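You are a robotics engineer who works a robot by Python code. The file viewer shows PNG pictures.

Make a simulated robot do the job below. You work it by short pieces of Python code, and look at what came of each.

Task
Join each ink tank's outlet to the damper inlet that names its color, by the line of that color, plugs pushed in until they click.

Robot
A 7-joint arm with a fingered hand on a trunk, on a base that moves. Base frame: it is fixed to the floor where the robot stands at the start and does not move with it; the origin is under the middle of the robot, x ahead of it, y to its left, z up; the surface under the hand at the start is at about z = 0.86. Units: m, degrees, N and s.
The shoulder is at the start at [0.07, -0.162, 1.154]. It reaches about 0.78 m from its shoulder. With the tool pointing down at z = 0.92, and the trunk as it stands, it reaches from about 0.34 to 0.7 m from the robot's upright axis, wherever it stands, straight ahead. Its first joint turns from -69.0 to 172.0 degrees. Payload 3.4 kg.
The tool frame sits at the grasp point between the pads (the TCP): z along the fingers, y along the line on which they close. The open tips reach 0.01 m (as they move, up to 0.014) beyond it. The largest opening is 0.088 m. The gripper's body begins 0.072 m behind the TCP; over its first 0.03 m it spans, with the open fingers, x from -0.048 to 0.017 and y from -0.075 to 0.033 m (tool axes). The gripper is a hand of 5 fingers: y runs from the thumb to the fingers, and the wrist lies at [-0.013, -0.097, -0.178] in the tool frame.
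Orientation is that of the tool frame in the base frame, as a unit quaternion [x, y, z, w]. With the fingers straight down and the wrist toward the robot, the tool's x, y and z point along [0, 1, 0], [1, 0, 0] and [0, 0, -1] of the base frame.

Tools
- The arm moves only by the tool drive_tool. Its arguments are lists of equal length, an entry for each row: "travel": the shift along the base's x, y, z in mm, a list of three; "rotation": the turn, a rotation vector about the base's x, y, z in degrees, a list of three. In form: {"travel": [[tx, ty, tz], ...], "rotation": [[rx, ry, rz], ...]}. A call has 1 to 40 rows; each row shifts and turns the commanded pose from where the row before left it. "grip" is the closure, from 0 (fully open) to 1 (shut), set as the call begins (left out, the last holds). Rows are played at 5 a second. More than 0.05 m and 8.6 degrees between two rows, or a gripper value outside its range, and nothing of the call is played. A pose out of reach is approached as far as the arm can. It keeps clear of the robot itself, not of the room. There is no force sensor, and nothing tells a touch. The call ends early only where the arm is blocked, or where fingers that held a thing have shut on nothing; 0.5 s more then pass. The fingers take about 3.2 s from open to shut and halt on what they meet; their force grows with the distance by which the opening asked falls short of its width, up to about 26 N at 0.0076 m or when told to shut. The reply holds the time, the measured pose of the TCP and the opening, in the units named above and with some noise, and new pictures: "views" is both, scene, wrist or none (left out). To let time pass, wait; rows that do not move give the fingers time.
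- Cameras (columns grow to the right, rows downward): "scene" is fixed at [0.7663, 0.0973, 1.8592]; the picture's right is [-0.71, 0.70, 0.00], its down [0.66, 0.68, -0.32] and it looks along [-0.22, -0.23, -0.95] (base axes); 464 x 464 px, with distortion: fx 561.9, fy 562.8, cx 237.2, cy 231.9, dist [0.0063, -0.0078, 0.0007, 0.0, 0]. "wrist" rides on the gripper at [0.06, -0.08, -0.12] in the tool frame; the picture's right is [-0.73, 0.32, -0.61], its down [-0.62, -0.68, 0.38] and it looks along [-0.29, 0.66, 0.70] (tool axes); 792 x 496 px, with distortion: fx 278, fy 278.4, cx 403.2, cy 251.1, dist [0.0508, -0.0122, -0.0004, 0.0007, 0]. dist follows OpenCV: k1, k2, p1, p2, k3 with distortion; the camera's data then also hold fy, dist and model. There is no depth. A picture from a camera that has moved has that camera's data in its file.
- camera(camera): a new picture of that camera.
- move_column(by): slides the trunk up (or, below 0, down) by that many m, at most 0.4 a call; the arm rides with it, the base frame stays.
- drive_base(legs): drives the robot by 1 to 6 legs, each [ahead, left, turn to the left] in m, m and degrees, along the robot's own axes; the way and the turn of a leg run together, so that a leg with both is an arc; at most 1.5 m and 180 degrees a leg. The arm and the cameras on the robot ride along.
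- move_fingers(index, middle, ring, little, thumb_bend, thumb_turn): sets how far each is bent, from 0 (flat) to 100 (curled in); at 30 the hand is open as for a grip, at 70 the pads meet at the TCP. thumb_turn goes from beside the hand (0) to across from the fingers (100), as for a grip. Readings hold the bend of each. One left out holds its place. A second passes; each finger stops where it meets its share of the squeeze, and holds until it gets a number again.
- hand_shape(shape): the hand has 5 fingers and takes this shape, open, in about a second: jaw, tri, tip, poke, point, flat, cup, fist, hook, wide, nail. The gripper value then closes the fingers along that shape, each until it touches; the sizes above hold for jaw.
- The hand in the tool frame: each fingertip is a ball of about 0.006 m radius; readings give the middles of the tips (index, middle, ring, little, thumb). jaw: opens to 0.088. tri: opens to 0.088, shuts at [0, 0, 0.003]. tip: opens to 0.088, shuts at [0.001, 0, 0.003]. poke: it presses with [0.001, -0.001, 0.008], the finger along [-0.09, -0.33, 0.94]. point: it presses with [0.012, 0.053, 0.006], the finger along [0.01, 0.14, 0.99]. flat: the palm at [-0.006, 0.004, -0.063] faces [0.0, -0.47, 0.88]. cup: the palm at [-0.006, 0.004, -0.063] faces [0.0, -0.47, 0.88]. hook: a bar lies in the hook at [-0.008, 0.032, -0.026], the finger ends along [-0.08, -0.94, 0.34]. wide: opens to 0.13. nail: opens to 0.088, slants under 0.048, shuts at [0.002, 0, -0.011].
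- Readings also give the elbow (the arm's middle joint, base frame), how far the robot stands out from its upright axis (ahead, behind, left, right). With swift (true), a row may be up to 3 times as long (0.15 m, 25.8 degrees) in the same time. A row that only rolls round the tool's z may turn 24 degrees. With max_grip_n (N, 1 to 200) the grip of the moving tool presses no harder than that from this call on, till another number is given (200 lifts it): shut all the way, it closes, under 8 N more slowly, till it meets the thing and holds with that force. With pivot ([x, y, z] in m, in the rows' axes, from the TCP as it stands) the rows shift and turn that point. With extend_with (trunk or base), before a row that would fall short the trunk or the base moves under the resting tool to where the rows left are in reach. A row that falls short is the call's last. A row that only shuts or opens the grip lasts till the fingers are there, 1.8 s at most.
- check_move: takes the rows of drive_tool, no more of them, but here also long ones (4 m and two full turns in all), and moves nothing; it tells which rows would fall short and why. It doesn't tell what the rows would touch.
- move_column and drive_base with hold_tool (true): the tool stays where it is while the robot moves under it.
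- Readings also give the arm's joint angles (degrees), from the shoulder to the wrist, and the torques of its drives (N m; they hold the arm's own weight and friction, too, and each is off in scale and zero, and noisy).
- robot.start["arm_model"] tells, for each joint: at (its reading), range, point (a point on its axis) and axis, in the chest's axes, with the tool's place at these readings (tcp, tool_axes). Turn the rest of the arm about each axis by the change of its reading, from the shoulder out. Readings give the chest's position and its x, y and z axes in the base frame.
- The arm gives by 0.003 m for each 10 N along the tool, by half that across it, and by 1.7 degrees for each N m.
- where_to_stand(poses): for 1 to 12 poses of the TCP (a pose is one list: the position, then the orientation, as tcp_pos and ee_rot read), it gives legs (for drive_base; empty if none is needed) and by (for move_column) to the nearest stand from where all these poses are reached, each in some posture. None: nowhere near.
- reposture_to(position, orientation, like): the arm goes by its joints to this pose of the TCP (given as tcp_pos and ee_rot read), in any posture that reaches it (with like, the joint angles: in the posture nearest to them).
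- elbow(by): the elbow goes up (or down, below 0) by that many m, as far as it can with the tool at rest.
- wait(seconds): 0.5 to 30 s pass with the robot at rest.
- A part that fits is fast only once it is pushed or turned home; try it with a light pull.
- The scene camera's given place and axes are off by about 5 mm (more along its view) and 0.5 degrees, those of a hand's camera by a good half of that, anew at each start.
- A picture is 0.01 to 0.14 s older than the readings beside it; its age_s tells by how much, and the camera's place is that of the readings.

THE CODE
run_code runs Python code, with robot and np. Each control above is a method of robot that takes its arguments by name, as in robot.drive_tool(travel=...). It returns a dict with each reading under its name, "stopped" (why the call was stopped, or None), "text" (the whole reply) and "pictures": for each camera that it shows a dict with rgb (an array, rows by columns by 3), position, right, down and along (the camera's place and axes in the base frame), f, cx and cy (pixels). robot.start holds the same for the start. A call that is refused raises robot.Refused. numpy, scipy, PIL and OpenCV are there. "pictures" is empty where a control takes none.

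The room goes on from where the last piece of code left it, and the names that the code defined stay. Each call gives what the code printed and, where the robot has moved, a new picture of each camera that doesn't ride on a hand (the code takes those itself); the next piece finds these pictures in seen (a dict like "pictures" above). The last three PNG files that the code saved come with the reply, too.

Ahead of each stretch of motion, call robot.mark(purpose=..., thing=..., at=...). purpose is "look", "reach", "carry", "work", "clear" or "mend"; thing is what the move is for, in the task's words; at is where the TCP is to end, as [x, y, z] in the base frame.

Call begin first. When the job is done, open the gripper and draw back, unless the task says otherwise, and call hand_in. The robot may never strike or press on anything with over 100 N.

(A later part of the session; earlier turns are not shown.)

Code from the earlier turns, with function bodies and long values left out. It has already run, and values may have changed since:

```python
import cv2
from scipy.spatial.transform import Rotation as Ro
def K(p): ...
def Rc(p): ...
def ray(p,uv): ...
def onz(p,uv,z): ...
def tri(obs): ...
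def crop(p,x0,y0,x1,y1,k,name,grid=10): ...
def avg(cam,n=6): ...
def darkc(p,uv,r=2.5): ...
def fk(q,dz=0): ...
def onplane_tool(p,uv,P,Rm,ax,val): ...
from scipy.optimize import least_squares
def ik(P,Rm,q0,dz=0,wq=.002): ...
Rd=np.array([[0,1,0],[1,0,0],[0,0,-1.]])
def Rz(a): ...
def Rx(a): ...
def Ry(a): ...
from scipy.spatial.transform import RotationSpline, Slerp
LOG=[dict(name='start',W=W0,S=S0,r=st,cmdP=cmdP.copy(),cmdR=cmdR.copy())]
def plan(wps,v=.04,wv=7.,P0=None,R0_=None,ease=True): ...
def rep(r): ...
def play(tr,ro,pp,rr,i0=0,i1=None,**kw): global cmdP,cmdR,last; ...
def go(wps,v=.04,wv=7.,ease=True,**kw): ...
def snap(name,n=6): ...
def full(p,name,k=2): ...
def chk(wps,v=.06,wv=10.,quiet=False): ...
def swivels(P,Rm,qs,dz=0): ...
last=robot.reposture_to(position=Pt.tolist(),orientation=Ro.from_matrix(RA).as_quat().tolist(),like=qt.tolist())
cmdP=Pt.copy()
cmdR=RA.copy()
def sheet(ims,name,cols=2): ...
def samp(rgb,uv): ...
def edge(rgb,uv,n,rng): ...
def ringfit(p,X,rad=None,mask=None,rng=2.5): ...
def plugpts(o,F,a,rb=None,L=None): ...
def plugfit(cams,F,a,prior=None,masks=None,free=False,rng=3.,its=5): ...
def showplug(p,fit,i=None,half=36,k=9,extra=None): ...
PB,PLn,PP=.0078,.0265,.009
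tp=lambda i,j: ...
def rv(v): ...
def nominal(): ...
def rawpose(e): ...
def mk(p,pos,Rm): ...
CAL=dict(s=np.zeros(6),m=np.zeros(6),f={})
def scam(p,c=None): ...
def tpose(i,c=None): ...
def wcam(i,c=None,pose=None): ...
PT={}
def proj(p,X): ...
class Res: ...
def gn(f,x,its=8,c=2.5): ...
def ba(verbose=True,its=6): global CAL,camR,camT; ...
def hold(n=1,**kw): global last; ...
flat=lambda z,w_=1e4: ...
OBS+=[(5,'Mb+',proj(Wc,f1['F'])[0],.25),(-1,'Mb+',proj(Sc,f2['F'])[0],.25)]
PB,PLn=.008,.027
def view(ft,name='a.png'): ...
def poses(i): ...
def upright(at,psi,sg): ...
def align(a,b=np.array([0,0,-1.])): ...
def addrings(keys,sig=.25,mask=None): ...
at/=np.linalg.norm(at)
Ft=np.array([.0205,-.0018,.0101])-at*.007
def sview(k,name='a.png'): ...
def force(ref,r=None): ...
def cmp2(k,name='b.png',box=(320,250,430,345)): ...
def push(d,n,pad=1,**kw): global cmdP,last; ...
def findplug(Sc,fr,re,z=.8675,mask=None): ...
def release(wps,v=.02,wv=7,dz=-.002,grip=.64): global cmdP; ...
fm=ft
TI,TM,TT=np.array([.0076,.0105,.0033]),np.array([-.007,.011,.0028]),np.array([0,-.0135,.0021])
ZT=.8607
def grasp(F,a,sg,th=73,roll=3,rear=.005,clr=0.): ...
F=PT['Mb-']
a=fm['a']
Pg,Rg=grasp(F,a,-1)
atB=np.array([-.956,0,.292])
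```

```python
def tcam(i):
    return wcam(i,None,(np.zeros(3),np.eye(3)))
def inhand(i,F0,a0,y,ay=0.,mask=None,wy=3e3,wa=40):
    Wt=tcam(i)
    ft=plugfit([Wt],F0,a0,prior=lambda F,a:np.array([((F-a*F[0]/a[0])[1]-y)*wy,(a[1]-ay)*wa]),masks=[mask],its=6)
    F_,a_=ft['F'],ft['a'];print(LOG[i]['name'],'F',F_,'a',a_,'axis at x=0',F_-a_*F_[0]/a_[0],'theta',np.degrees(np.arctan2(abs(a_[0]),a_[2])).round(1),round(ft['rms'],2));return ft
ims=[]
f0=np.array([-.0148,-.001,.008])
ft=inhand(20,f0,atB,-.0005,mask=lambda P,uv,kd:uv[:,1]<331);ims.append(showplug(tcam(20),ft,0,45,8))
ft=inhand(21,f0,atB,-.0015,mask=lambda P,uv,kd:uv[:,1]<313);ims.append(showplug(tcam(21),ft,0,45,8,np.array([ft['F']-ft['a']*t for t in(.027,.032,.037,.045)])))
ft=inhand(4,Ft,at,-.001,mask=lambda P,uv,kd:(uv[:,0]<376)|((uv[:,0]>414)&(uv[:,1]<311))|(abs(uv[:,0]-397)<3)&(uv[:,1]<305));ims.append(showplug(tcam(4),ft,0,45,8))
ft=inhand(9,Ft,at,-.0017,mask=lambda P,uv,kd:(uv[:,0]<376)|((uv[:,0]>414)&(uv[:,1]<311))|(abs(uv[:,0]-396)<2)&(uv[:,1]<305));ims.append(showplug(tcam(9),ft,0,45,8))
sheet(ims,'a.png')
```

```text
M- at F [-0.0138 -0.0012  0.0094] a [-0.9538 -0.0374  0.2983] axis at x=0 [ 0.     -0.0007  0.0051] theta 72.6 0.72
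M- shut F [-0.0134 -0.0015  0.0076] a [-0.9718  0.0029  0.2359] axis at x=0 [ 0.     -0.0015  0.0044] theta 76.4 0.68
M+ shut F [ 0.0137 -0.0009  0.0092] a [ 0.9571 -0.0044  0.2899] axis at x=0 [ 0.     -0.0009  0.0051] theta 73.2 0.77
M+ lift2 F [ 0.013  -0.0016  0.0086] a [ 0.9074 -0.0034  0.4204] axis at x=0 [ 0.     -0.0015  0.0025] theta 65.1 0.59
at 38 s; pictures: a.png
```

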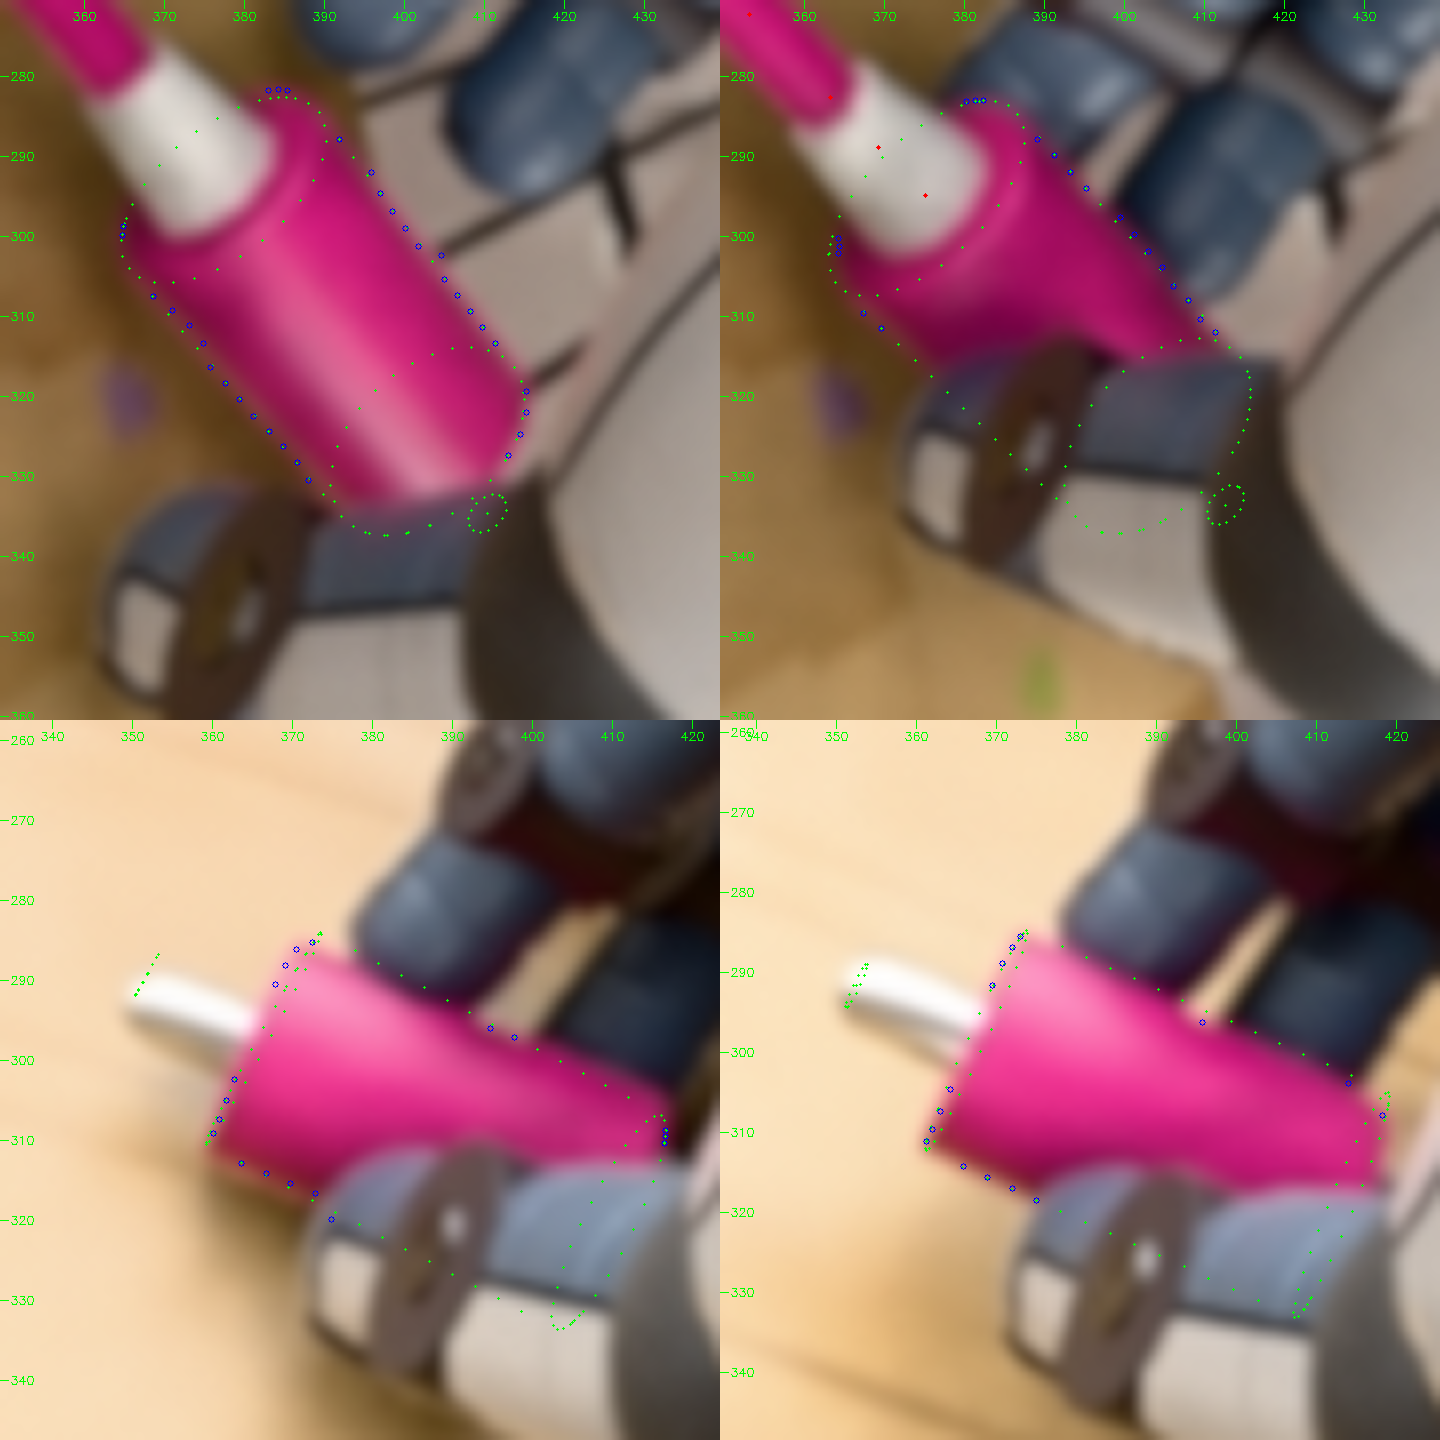

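```python
a2=Rz(3)@a
Pg,Rg=grasp(F+[0,.0003,0],a2,-1,th=80,roll=3,rear=.005,clr=-.0012);print(Pg,Pg+np.array([TI,TM,TT])@Rg.T)
atB=np.array([-.985,0,.174])
Ri=upright(atB,-80,-1);Ph=PT['dM']+[0,0,.055];Rmid=Slerp([0,1],Ro.from_matrix([Rg,Ri]))([.15,.7]).as_matrix()
chk([(Pg,Rg),(Pg+[.01,.02,.06],Rmid[0]),([.68,-.35,.975],Rmid[1]),(Ph,Ri),(Ph-[0,0,.055],Ri)])
swivels(Ph-[0,0,.05],Ri,np.array([70,30,-80,60,0,-50,160.]))
robot.mark(purpose='mend',thing='magenta line, damper-end plug',at=Pg.tolist())
go([(Pg,Rg)],v=.01,wv=2.6,ease=False,grip=.76)
e=snap('M- at2');print(last['fingertips'],last['bend']);print(view(dict(F=F,a=a2)));force(LOG[19]['r']);poses(-1)
```

```text
[ 0.5522 -0.4732  0.8692] [[ 0.5648 -0.4753  0.8652]
 [ 0.5554 -0.4861  0.8682]
 [ 0.5422 -0.4644  0.8664]]
12 every row is in reach
    [ 60.  30. -76.  49. -25. -45. 192.] [ 0.3159 -0.2932  1.0196] 
    [  80.   26. -132.   49.    0.  -50.  220.] [ 0.3492 -0.2767  1.0854] 
t 38.8 stopped None tcp [ 0.5533 -0.474   0.8714] err mm [ 1.1 -0.8  2.2] rot err [-0.3   0.08 -0.04] gap 0.0229
  q [94.5, 59.4, -120.9, 76.3, 52.2, -57.8, 77.5] tau [10.36, -1.24, 3.13, -1.04, -0.08, 0.17, 0.04] chest [0.0014, -0.0023, 1.152]
[[0.007, 0.0193, 0.0034], [-0.0072, 0.0171, 0.0027], [-0.0197, -0.0057, -0.0501], [-0.031, -0.007, -0.0535], [-0.0006, -0.0169, 0.0023]] [59.0, 60.0, 98.0, 98.0, 60.0, 100.0]
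[[ 0.5714 -0.4826  0.8676]
 [ 0.5603 -0.4912  0.8707]
 [ 0.5398 -0.4634  0.868 ]]
force on hand [ 1.8 -2.   1.4]
M- at2 read-cmd [ 1.1 -0.8  2.2] cam-cmd [ 0.1 -0.8  1.6] fk-cmd [-0.1  1.8  2.5] rot [-0.3   0.08 -0.04] [-0.39  0.08 -0.13] [-0.52  0.04 -0.16]
at 39 s; pictures: scene, a.png
```

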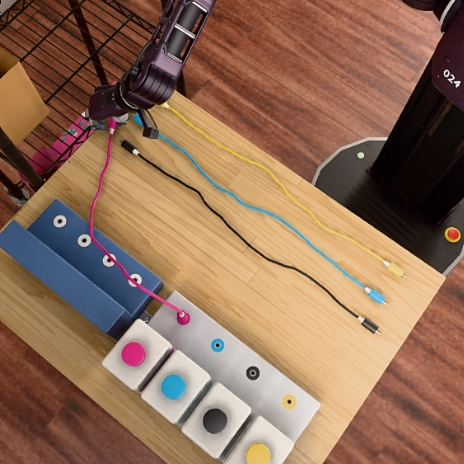

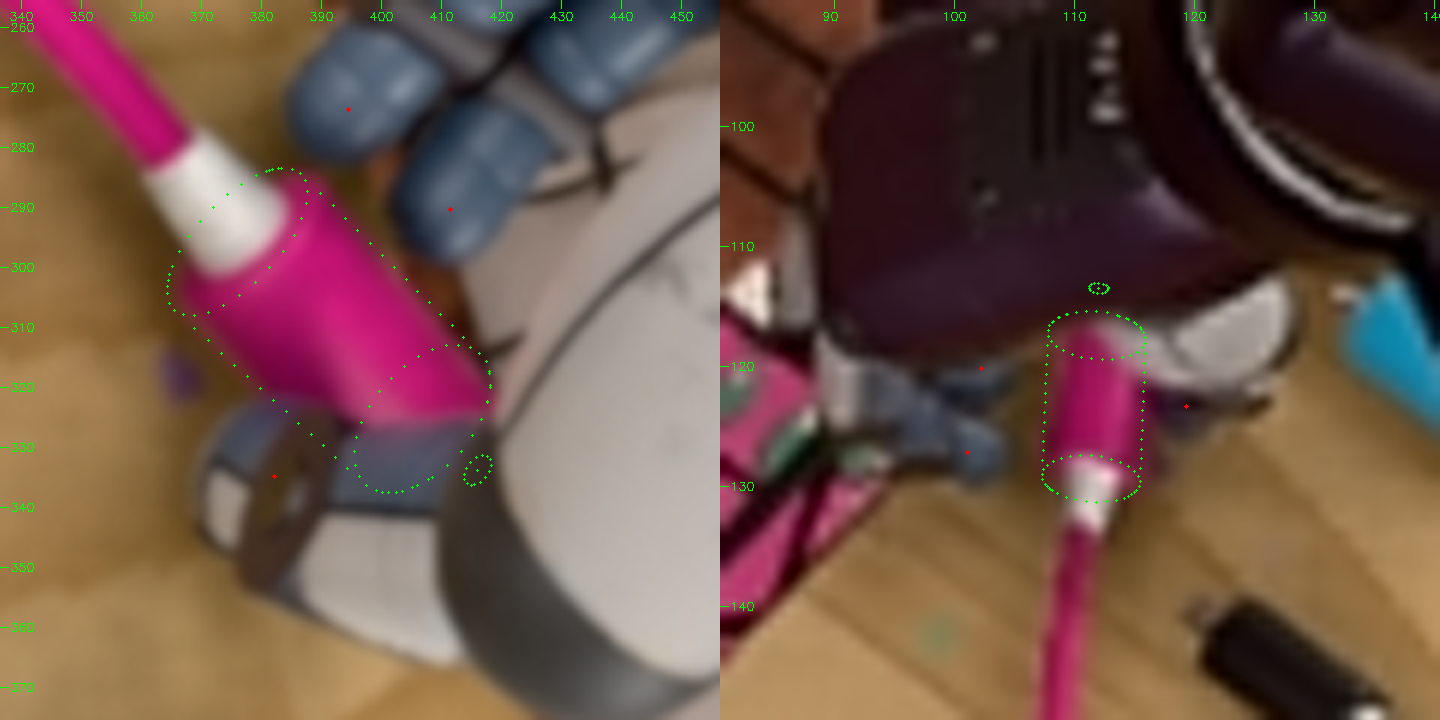

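```python
def atq7(P,Rm,q7,dz=0):
    def f(q):
        p,r,_,_=fk(np.r_[q,q7],dz); return np.r_[(p-P)*100,Ro.from_matrix(r@Rm.T).as_rotvec()*20]
    r=least_squares(f,[55,30,-50,60,-10,-50.]);q=np.r_[r.x,q7];return q.round(0),fk(q,dz)[2][3],round(r.cost,4)
for ps_ in(-70,-80):
  for dz in(-.05,0,.05):print(ps_,dz,atq7(PT['dM']+[0,0,.005],upright(atB,ps_,-1),168,dz))
hold(1,grip=1.,max_grip_n=15)
e=snap('M- shut2');P7,R7=tpose(-1)
robot.mark(purpose='carry',thing='magenta line, damper-end plug',at=(PT['dM']+[0,0,.03]).tolist())
if last['finger_gap']<.0135:
    go([(cmdP+[.001,.002,.024],cmdR)],v=.008,ease=False);print(last['fingertips'],last['bend'])
    e=snap('M- lift')
sheet([crop(LOG[i]['W'],330,250,450,370,6,None) for i in(-2,-1)],'b.png')
```

```text
-70 -0.05 (array([ 53.,  36., -52.,  60., -23., -33., 168.]), array([ 0.2919, -0.322 ,  0.9595]), np.float64(0.0))
-70 0 (array([ 46.,  26., -34.,  49., -40., -23., 168.]), array([ 0.29  , -0.2828,  0.9728]), np.float64(0.0))
-70 0.05 (array([ 44.,   8.,  16.,  37., -90.,  -1., 168.]), array([ 0.302 , -0.2096,  1.0041]), np.float64(0.1594))
-80 -0.05 (array([ 53.,  31., -50.,  59., -26., -45., 168.]), array([ 0.3017, -0.2995,  0.9518]), np.float64(0.0))
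-80 0 (array([ 46.,  21., -30.,  49., -46., -34., 168.]), array([ 0.2976, -0.2569,  0.9667]), np.float64(0.0))
-80 0.05 (array([ 44.,   4.,  15.,  38., -90., -14., 168.]), array([ 0.3042, -0.1908,  1.003 ]), np.float64(0.354))
t 40.1 stopped None tcp [ 0.553  -0.4738  0.871 ] err mm [ 0.8 -0.6  1.8] rot err [-0.3   0.08 -0.04] gap 0.0118
  q [94.5, 59.4, -120.9, 76.4, 52.1, -57.8, 77.5] tau [10.36, -0.64, 3.18, -1.33, -0.46, 0.03, 0.06] chest [0.0015, -0.0022, 1.152]
   [[0.0077, 0.0107, 0.0027], [-0.0078, 0.0097, 0.0037], [-0.0211, -0.0062, -0.0498], [-0.0301, -0.0069, -0.0549], [0.0005, -0.012, 0.0024]] [65.0, 66.0, 98.0, 99.0, 64.0, 100.0]
t 41.2 stopped None tcp [ 0.5529 -0.4725  0.8932] err mm [-0.3 -1.3 -0. ] rot err [-0.3   0.08 -0.04] gap 0.0116
  q [97.1, 60.5, -119.7, 78.1, 53.2, -60.5, 75.2] tau [11.38, -1.67, 3.54, -1.88, -0.55, 0.04, 0.0] chest [0.0017, -0.0025, 1.152]
[[0.0077, 0.0107, 0.0027], [-0.007, 0.0107, 0.0039], [-0.0213, -0.0049, -0.055], [-0.0312, -0.0049, -0.059], [0.0005, -0.012, 0.0024]] [66.0, 66.0, 100.0, 100.0, 64.0, 100.0]
at 41 s; pictures: scene, b.png
```

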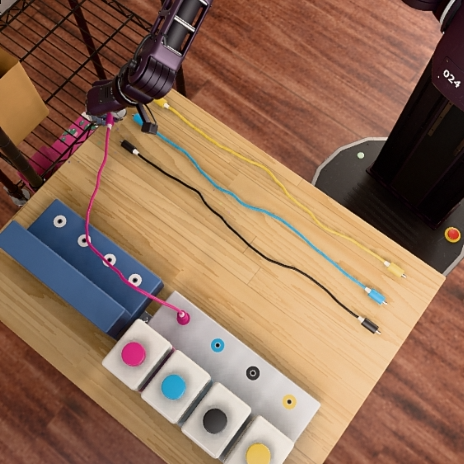

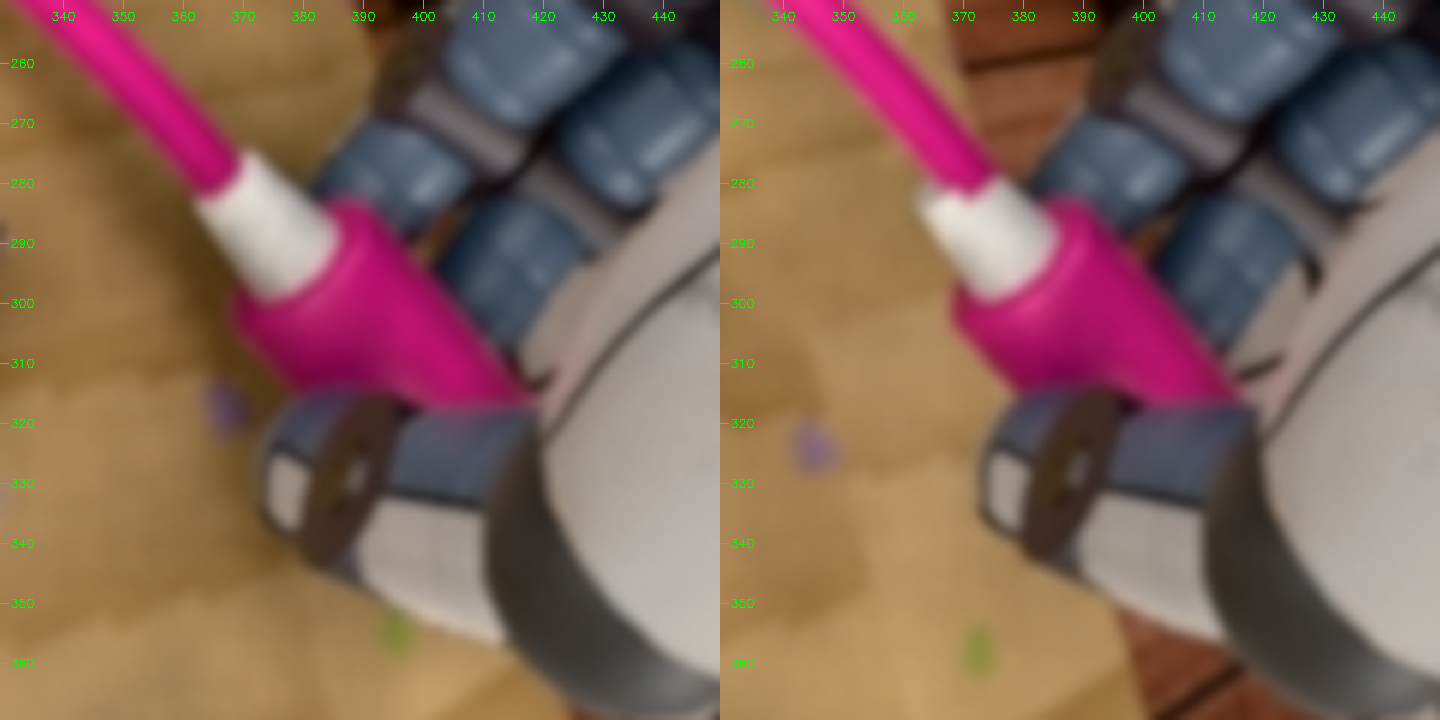

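```python
i=len(LOG)-2;Wc,Sc=wcam(i),scam(LOG[i]['S']);P,Rm=tpose(i)
ft=plugfit([Wc],F,a2,prior=lambda F,a:np.array([((Rm.T@(F-a*.015-P))[1]+.0008)*3e3,a[2]*100]),masks=[lambda P,uv,kd:uv[:,1]<314],its=6)
Ft,at=Rm.T@(ft['F']-P),Rm.T@ft['a'];print(ft['F'],ft['a'],Ft,at)
col=lambda ft:np.array([ft['F']-ft['a']*t for t in(.027,.032,.037)])
ims=[showplug(Wc,ft,0,45,8,col(ft)),showplug(Sc,ft,None,15,24,col(ft))]
Wc,Sc=wcam(-1),scam(LOG[-1]['S']);P,Rm=tpose(-1);ft=dict(F=P+Rm@Ft,a=Rm@at)
ims+=[showplug(Wc,ft,None,45,8,col(ft)),showplug(Sc,ft,None,15,24,col(ft))];sheet(ims,'a.png');poses(-2);poses(-1)
```

```text
[ 0.5404 -0.4844  0.8682] [-0.7326 -0.6806 -0.    ] [-0.0154 -0.0019  0.0052] [-0.9816 -0.0775  0.1743]
M- shut2 read-cmd [ 0.8 -0.6  1.8] cam-cmd [-0.2 -0.7  1.2] fk-cmd [0.  2.3 2.5] rot [-0.3   0.08 -0.04] [-0.38  0.1  -0.12] [-0.58  0.05 -0.03]
M- lift read-cmd [-0.3 -1.3 -0. ] cam-cmd [-0.8 -1.5 -0.7] fk-cmd [0.1 1.8 0.4] rot [-0.3   0.08 -0.04] [-0.28 -0.04 -0.05] [-0.39 -0.05 -0.04]
at 41 s; pictures: a.png
```

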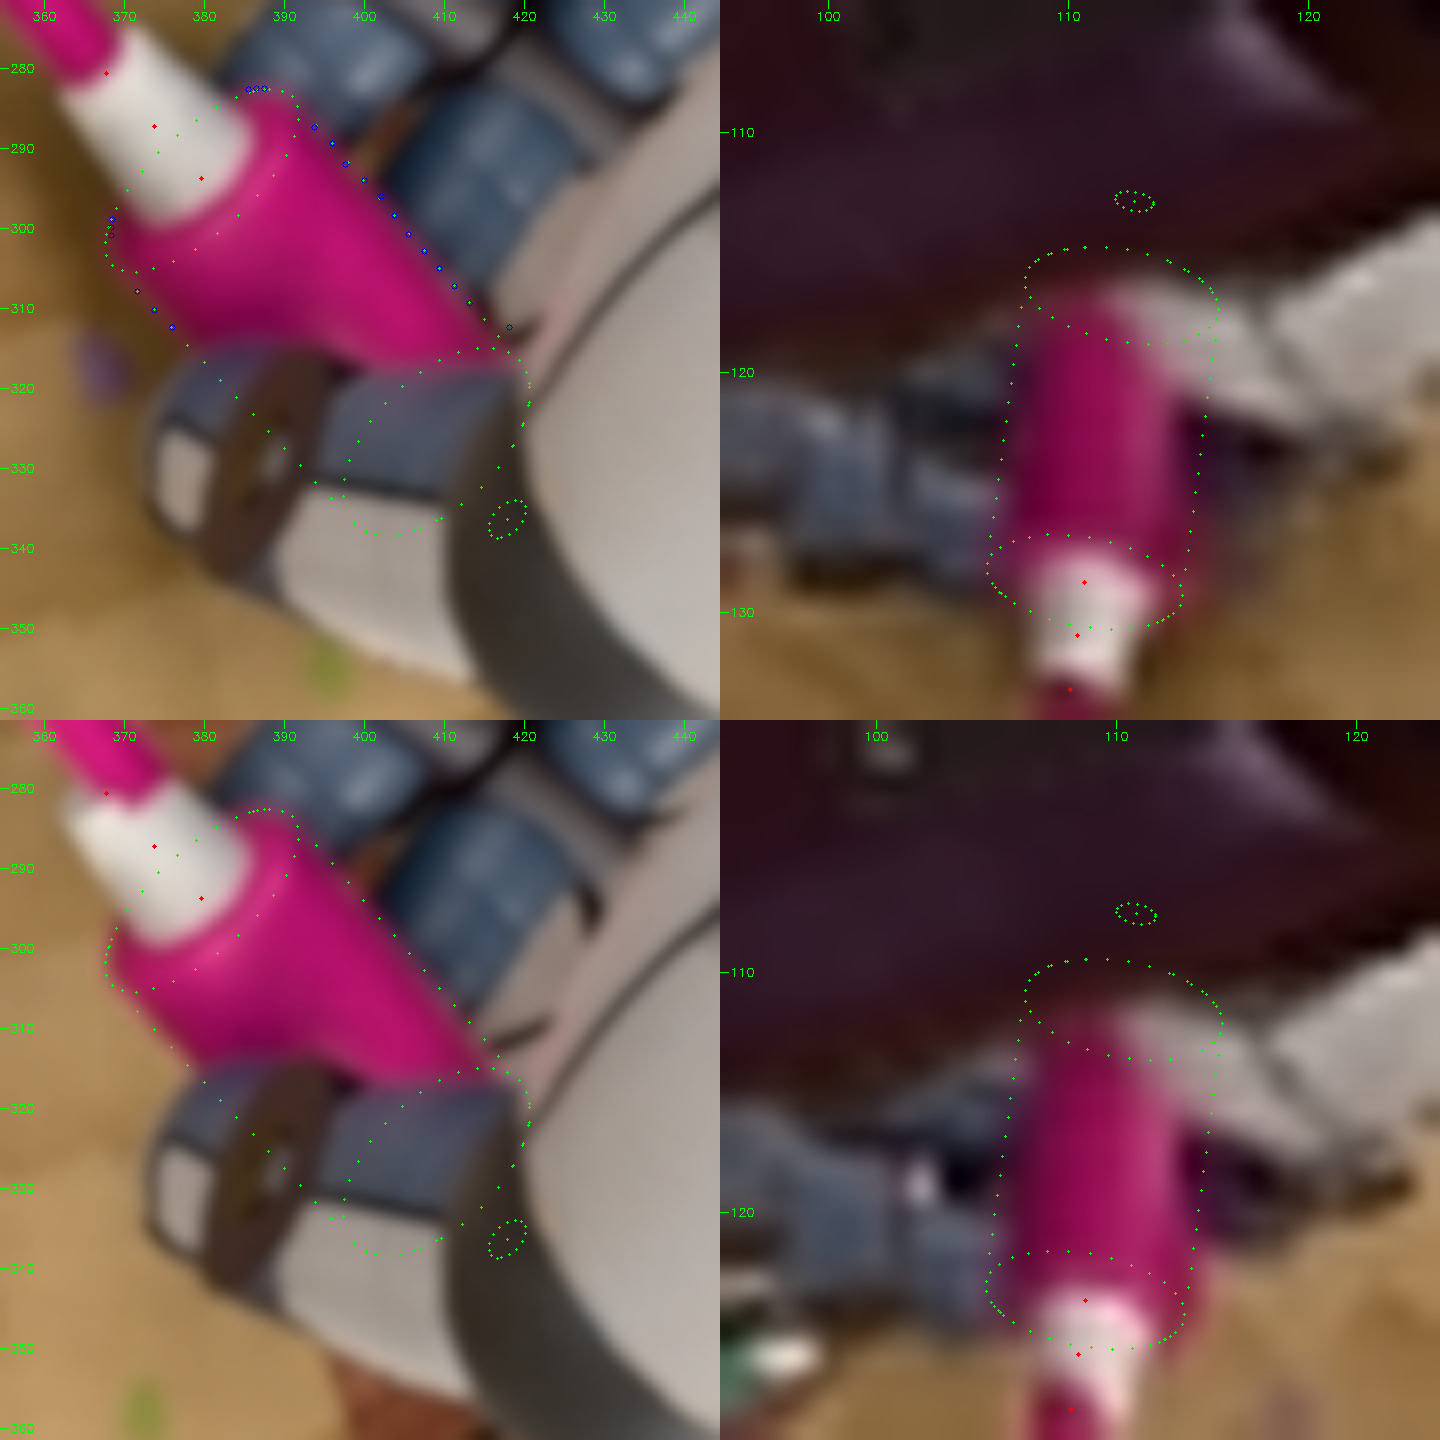

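```python
Ft=np.array([-.0153,-.0018,.0059]);at=np.array([-.978,-.04,.205]);at/=np.linalg.norm(at)
Ri=upright(at,-79,-1);Ph=PT['dM']+[0,0,.016+PP]-Ri@Ft
Rmid=Slerp([0,1],Ro.from_matrix([cmdR,Ri]))([.2,.8]).as_matrix()
wps=[([.575,-.44,.945],Rmid[0]),([.69,-.335,.975],Rmid[1]),(Ph,Ri)]
chk(wps+[(Ph-[0,0,.042],Ri)])
go(wps,v=.03,wv=7);print(last['fingertips'],last['bend'],last['elbow'])
e=snap('M- hover2');sview('dM');full(e['W'],'w.png');poses(-1)
```

```text
10 every row is in reach
t 44.9 stopped None tcp [ 0.7451 -0.3098  0.9469] err mm [-1.  -0.6  0.7] rot err [0.09 0.14 0.24] gap 0.012
  q [55.5, 33.7, -59.8, 59.8, -24.0, -46.6, 172.4] tau [13.65, 2.61, 2.87, 1.79, -0.91, 0.01, 0.03] chest [0.0012, -0.0015, 1.1539]
[[0.0077, 0.0107, 0.0027], [-0.007, 0.0107, 0.0039], [-0.0203, -0.0042, -0.0545], [-0.0312, -0.0049, -0.059], [-0.0006, -0.0117, 0.0022]] [66.0, 66.0, 100.0, 100.0, 64.0, 100.0] [0.3013, -0.3108, 1.0112]
apex-socket mm [-0.6 -1.4 16.9] axis [-0.     0.001 -1.   ] tool-cmd [-0.6 -1.4  0.9]
M- hover2 read-cmd [-1.  -0.6  0.7] cam-cmd [-0.2 -2.3  1. ] fk-cmd [-1.8  0.7  2.5] rot [0.09 0.14 0.24] [ 0.05 -0.05  0.13] [-0.06 -0.    0.06]
at 45 s; pictures: scene, a.png, w.png
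```

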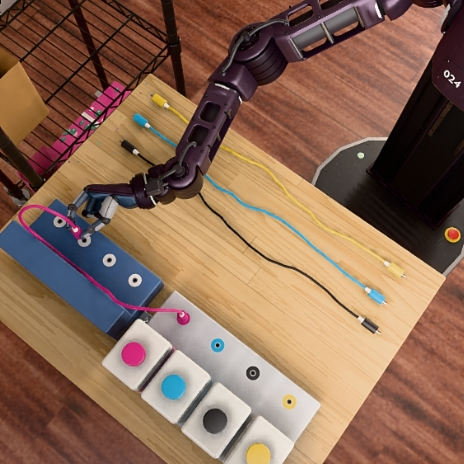

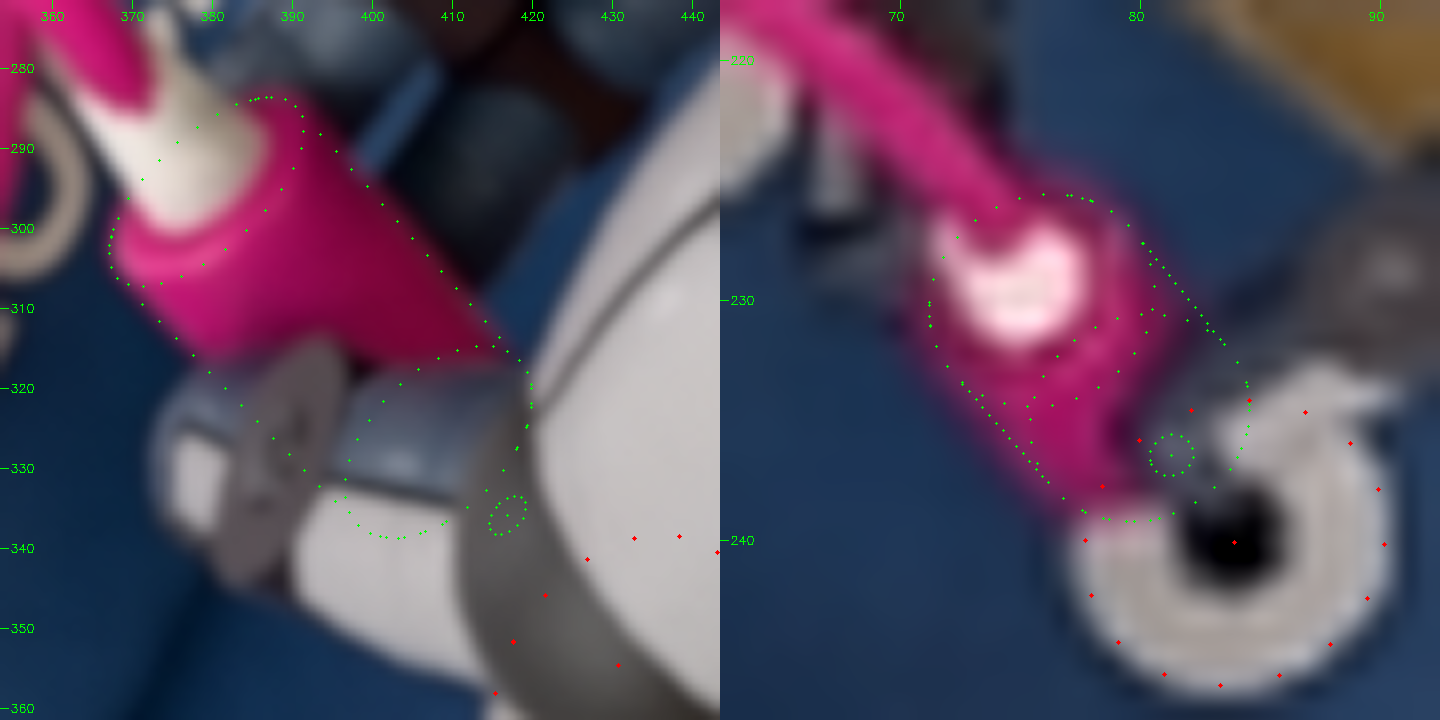

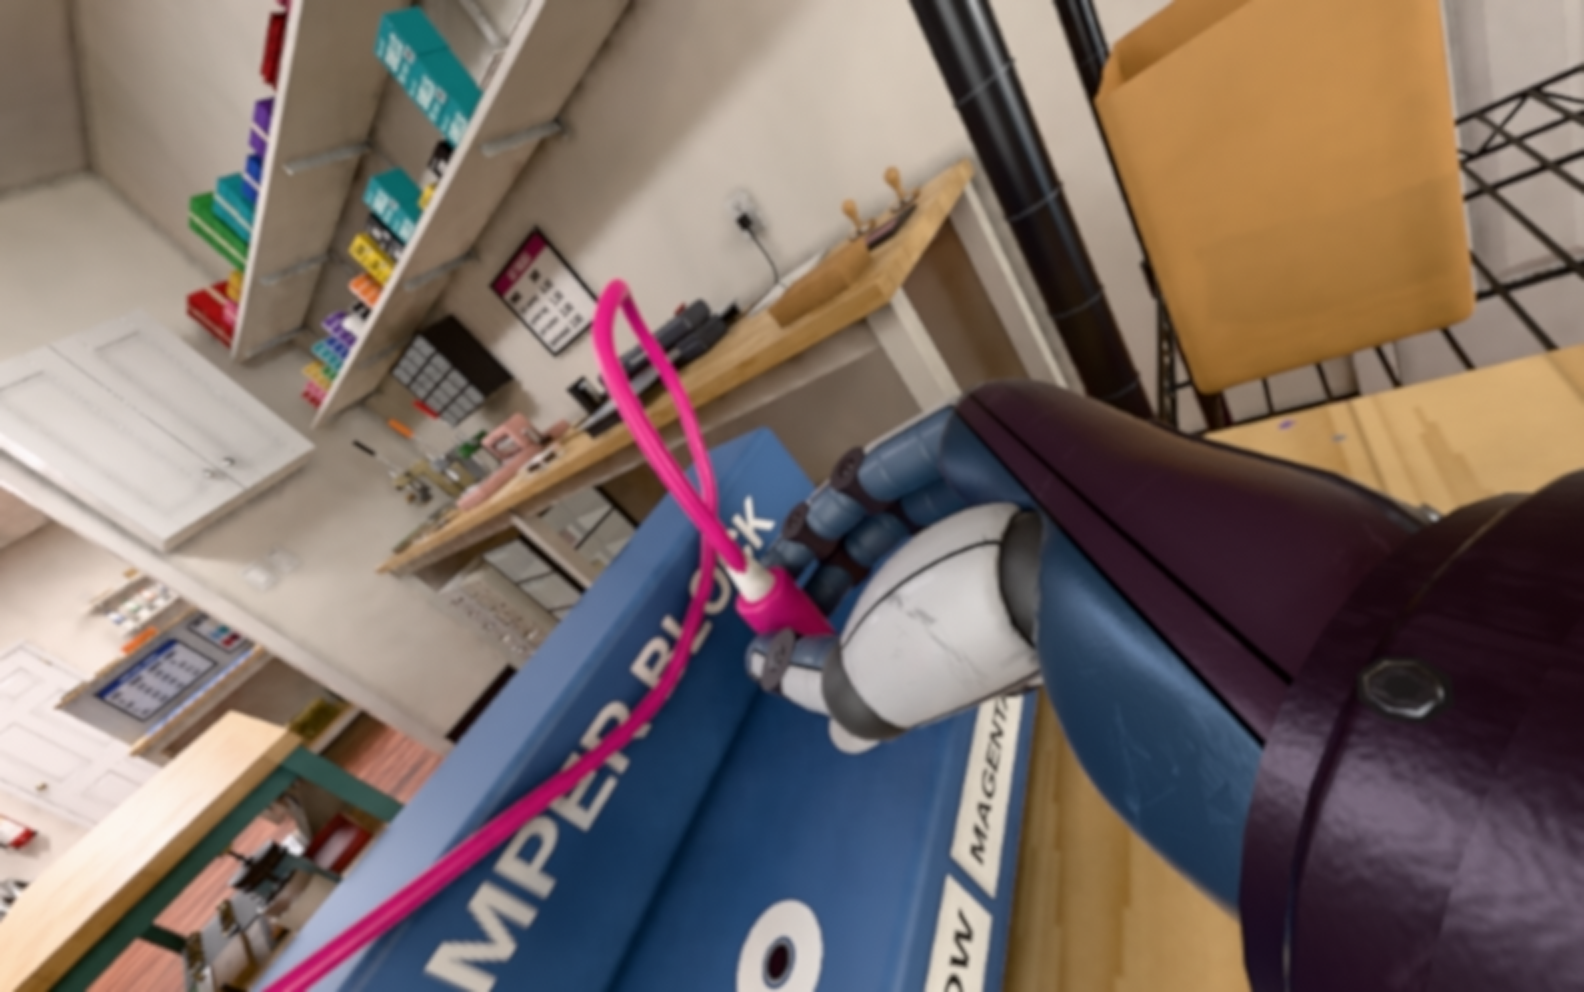

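```python
def refine(keys,masks={}):
    # refine this frame's pose from the rings that the wrist camera sees
    i=len(LOG)-1;Wc=wcam(i);ob=[]
    for k in keys:
        u,r,m,n=ringfit(Wc,PT[k],mask=masks.get(k),rad=(RAD[k[0]] if k in masks else None),rng=4);print(k,(u-proj(Wc,PT[k])[0]).round(2),round(r*1000,2),round(m,2),n);ob.append((k,u));OBS.append((i,k,u,.25))
    def f(x):
        c=dict(CAL);c['f']={i:x};W=wcam(i,c);return np.r_[np.concatenate([(proj(W,PT[k])[0]-u)/.3 for k,u in ob]),x/[.6,.6,.6,.08,.08,.08]]
    CAL['f'][i]=gn(f,np.zeros(6),3).x;print('frame',CAL['f'][i].round(2))
RAD={'t':.0111,'d':.0115}
refine(['dY'])
i=len(LOG)-1;Wc,Sc=wcam(i),scam(LOG[i]['S']);P,Rm=tpose(i)
smask=lambda X,uv,kd:((kd=='s')&(X[:,0]>PT['dM'][0]))|((kd=='s')&(uv[:,1]<231.5))|(kd=='r')|((kd=='f')&(uv[:,0]<80.5))
ft=plugfit([Wc,Sc],P+Rm@Ft,Rm@at,prior=lambda F,a:np.array([((Rm.T@(F-a*.015-P))[1]+.001)*1.5e3,((Rm.T@a)[1]+.03)*25]),masks=[lambda P,uv,kd:uv[:,1]<314,smask],its=6)
F2,a2=Rm.T@(ft['F']-P),Rm.T@ft['a'];print(F2,a2,'apex',(ft['F']+ft['a']*PP-PT['dM'])*1000,ft['a'])
sheet([showplug(Wc,ft,0,45,8,col(ft)),showplug(Sc,ft,1,15,24,col(ft))],'a.png')
```

```text
dY [0.18 4.59] 11.86 0.1 42
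frame [ 0.64 -1.27  0.53 -0.   -0.01 -0.01]
[-0.0152 -0.0011  0.0061] [-0.9752 -0.0294  0.2192] apex [ 0.577  -3.4111 17.4565] [ 0.0159 -0.0065 -0.9999]
at 45 s; pictures: a.png
```

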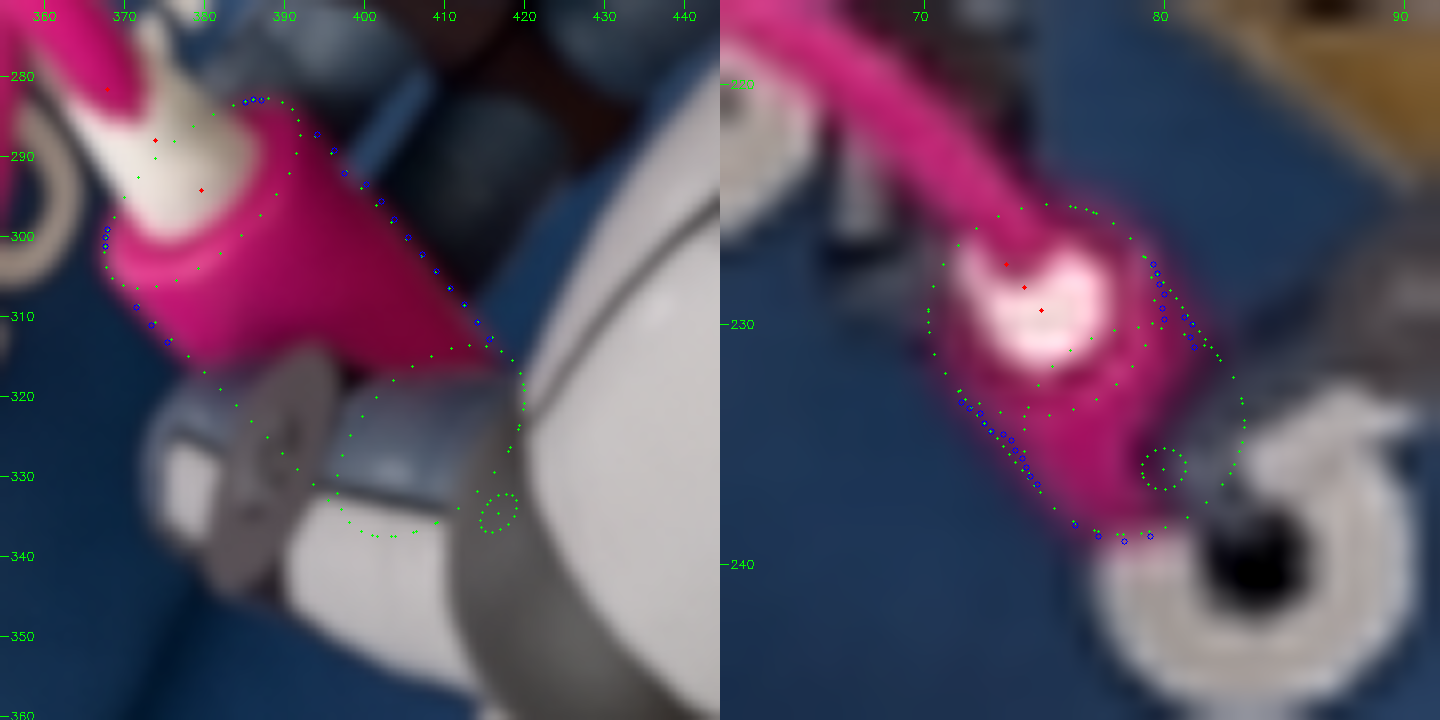

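```python
Ft,at=F2,a2
def ringview(i,keys,box,k=5):
    Wc=wcam(i);im=crop(Wc,*box,k,None)
    for key in keys:
        for uv in proj(Wc,np.array([PT[key]+[RAD[key[0]]*np.cos(t),RAD[key[0]]*np.sin(t),0] for t in np.linspace(0,6.28,30)]+[PT[key]])):cv2.circle(im,tuple(((uv-box[:2]+.5)*k).round().astype(int).tolist()),2,(255,0,0),-1)
    return im
im0=ringview(-1,['dM','dY'],(340,330,480,496))
go([(cmdP+[-.0004,.0027,-.008],cmdR),(cmdP+[-.0004,.0029,-.0145],cmdR)],v=.007)
e=snap('M- near');poses(-1)
sheet([im0,ringview(-1,['dM','dY'],(320,310,460,496))],'b.png');sview('dM')
```

```text
t 46.2 stopped None tcp [ 0.746  -0.3065  0.9315] err mm [ 0.3 -0.2 -0.2] rot err [-0.07  0.13  0.26] gap 0.0113
  q [50.6, 29.4, -49.2, 56.9, -30.8, -43.1, 168.8] tau [13.95, 2.64, 2.9, 2.67, -0.82, 0.16, -0.01] chest [0.0012, -0.0014, 1.154]
M- near read-cmd [ 0.3 -0.2 -0.2] cam-cmd [-0.3 -0.6  1.1] fk-cmd [-0.4  3.4  1.4] rot [-0.07  0.13  0.26] [-0.   -0.    0.06] [-0.17  0.01  0.25]
apex-socket mm [0.1 1.8 2.1] axis [ 0.015 -0.008 -1.   ] tool-cmd [-0.  -0.4  0.5]
at 46 s; pictures: scene, b.png, a.png
```

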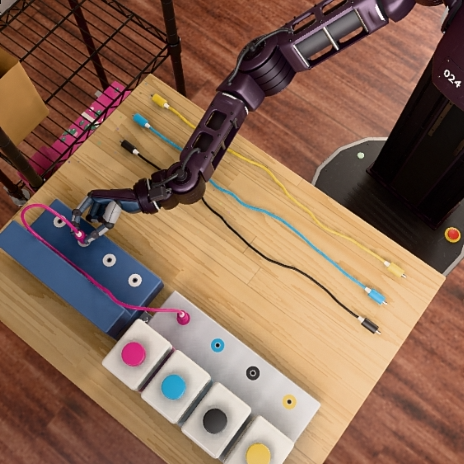

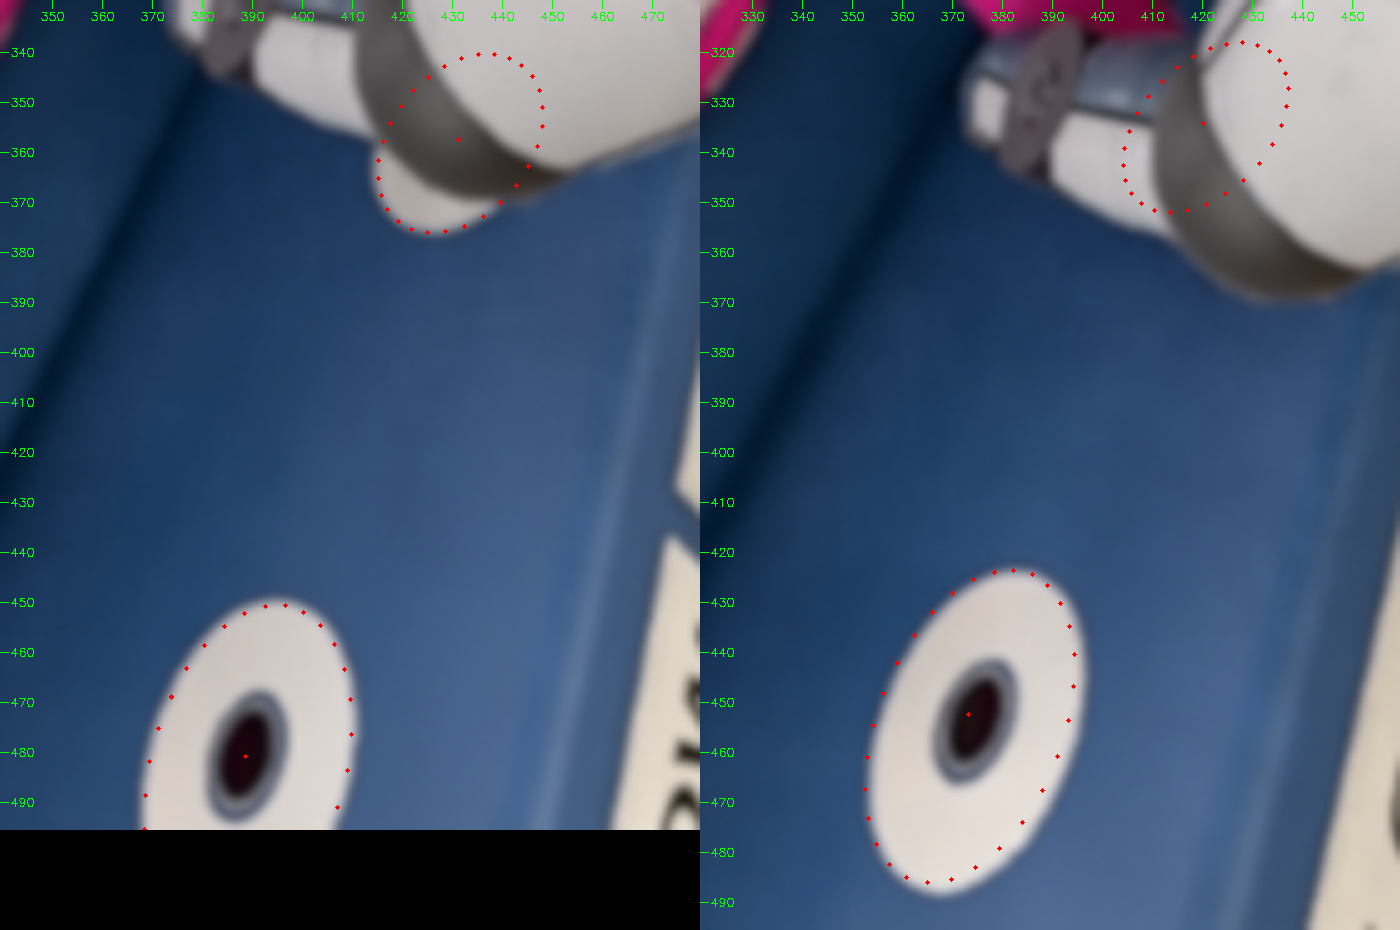

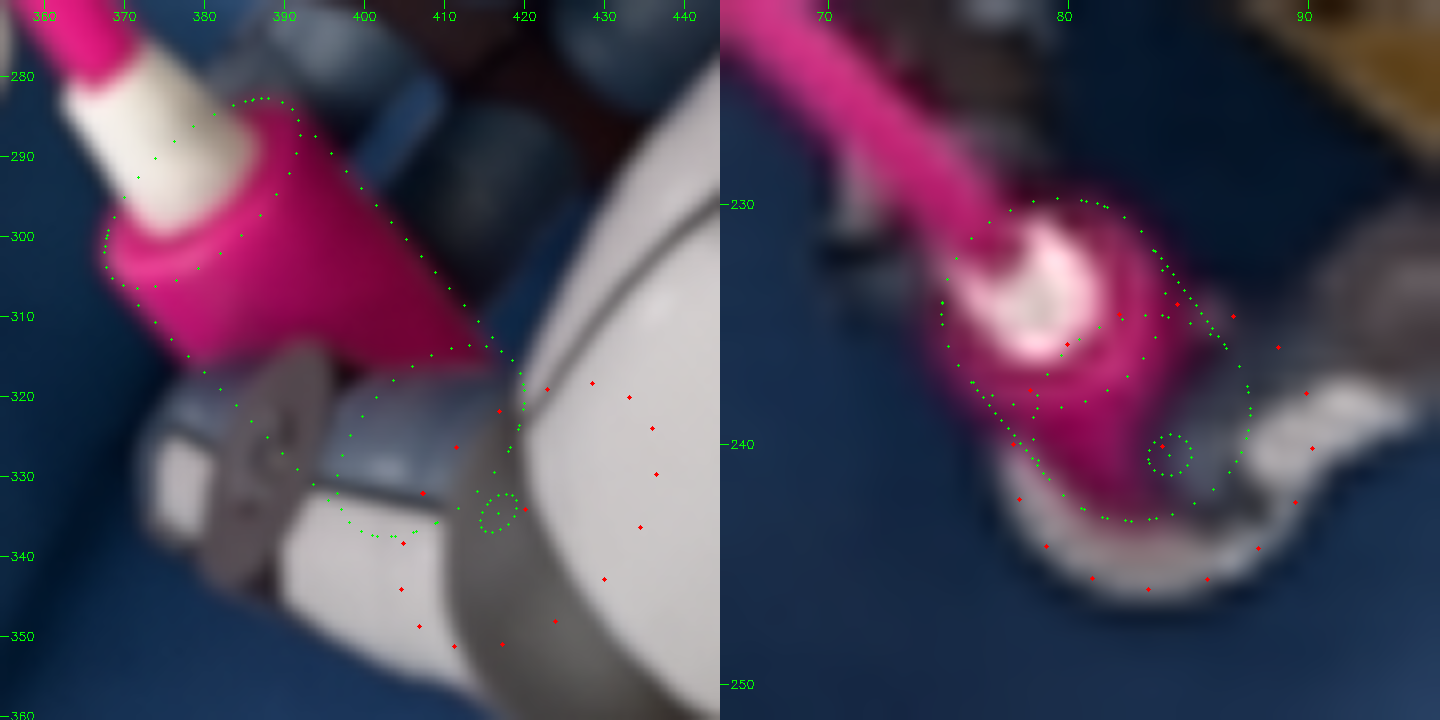

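```python
RAD['d']=.0119
def fitB(k,y0=-.001,show=True):
    i=len(LOG)-1;Wc,Sc=wcam(i),scam(LOG[i]['S']);P,Rm=tpose(i);T=P+Rm@np.array(LOG[i]['r']['fingertips'][4]);tu=proj(Sc,[T,T-Rm@[0,.005,.009]])
    smask=lambda X,uv,kd:(np.linalg.norm(uv-tu[0],axis=1)>5.5)&(np.linalg.norm(uv-tu[1],axis=1)>5.5)
    ft=plugfit([Wc,Sc],P+Rm@Ft,Rm@at,prior=lambda F,a:np.array([((Rm.T@(F-a*.015-P))[1]-y0)*1.5e3,((Rm.T@a)[1]+.02)*25]),masks=[lambda P,uv,kd:uv[:,1]<314,smask],its=6)
    F2,a2=Rm.T@(ft['F']-P),Rm.T@ft['a'];print('in hand',F2,a2,'apex',((ft['F']+ft['a']*PP-PT[k])*1000).round(1),'axis',ft['a'].round(3),'tool-cmd',((P-LOG[i]['cmdP'])*1000).round(1))
    if show: sheet([showplug(Wc,ft,0,45,8,col(ft)),showplug(Sc,ft,1,15,24,col(ft))],'a.png')
    return F2,a2
refine(['dY']);F2,a2=fitB('dM')
```

```text
dY [1.46 1.14] 11.73 0.1 60
frame [ 0.51 -0.03  0.53  0.01 -0.   -0.01]
in hand [-0.015   0.0001  0.008 ] [-0.9553  0.0135  0.2954] apex [3.4 0.7 2.5] axis [ 0.101 -0.035 -0.994] tool-cmd [ 0.5 -0.4  1. ]
at 46 s; pictures: a.png
```

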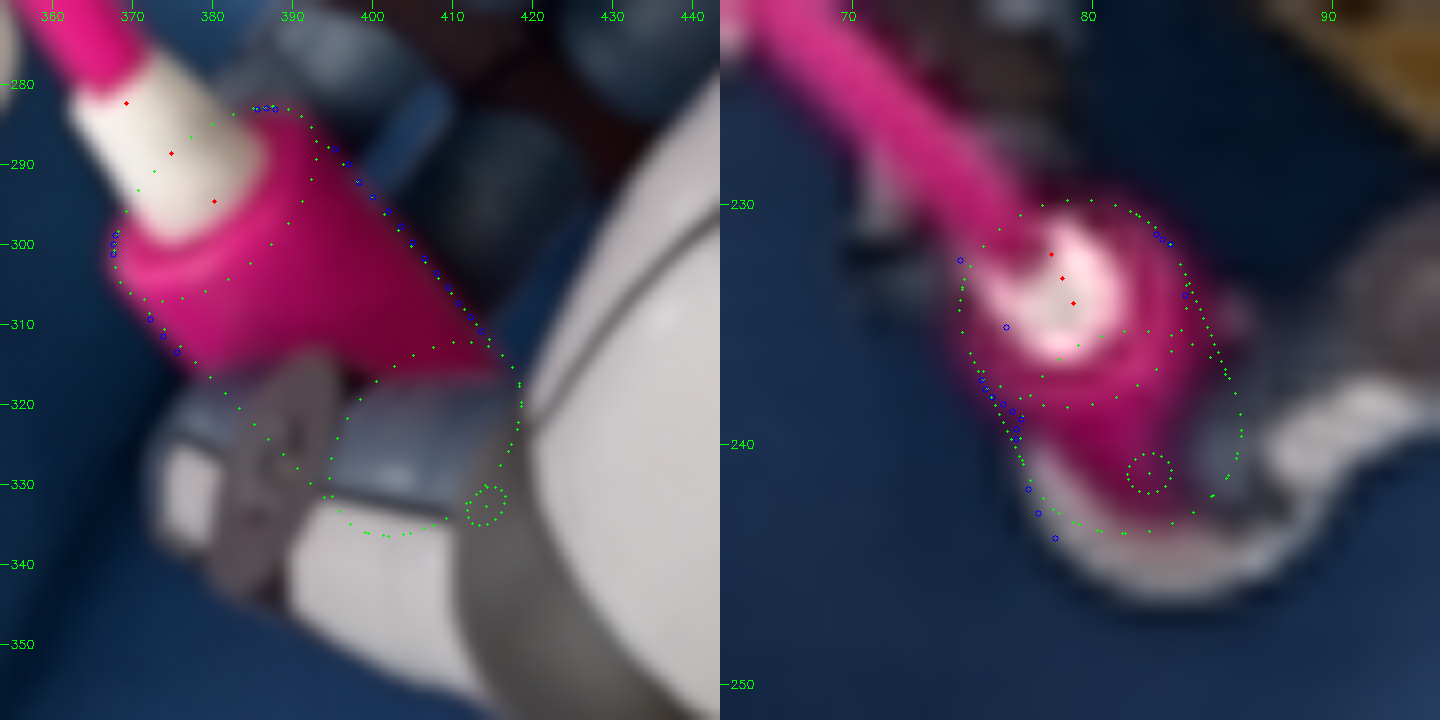

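```python
ref=last
robot.mark(purpose='work',thing='magenta line plug into the MAGENTA damper inlet',at=(cmdP+[0,0,-.014]).tolist())
go([(cmdP+[-.0009,-.0012,-.0015],cmdR),(cmdP+[-.0009,-.0012,-.0095],cmdR)],v=.0022,ease=False);force(ref);print(last['fingertips'])
e=snap('M- in1');refine(['dY']);sview('dM');cmp2('dM',box=(340,265,450,360))
```

```text
t 47.5 stopped None tcp [ 0.7442 -0.3089  0.9268] err mm [-0.6 -1.4  4.6] rot err [-0.13 -0.3   0.03] gap 0.0115
  q [46.6, 25.9, -38.2, 55.7, -36.6, -39.4, 164.2] tau [8.91, -0.06, 1.33, 1.75, 0.13, 0.57, -0.17] chest [-0.0008, -0.0026, 1.1549]
force on hand [-0.8 -2.7  7. ]
[[0.0077, 0.0115, 0.0031], [-0.0081, 0.0097, 0.0031], [-0.0203, -0.0042, -0.0545], [-0.0312, -0.0049, -0.059], [0.0002, -0.0117, 0.0022]]
dY [-0.    1.33] 11.76 0.11 60
frame [ 0.16 -0.36  0.18  0.   -0.   -0.  ]
apex-socket mm [-1.2 -1.3 -4.1] axis [ 0.021 -0.009 -1.   ] tool-cmd [-0.6 -2.3  3.8]
at 48 s; pictures: scene, a.png, b.png
```

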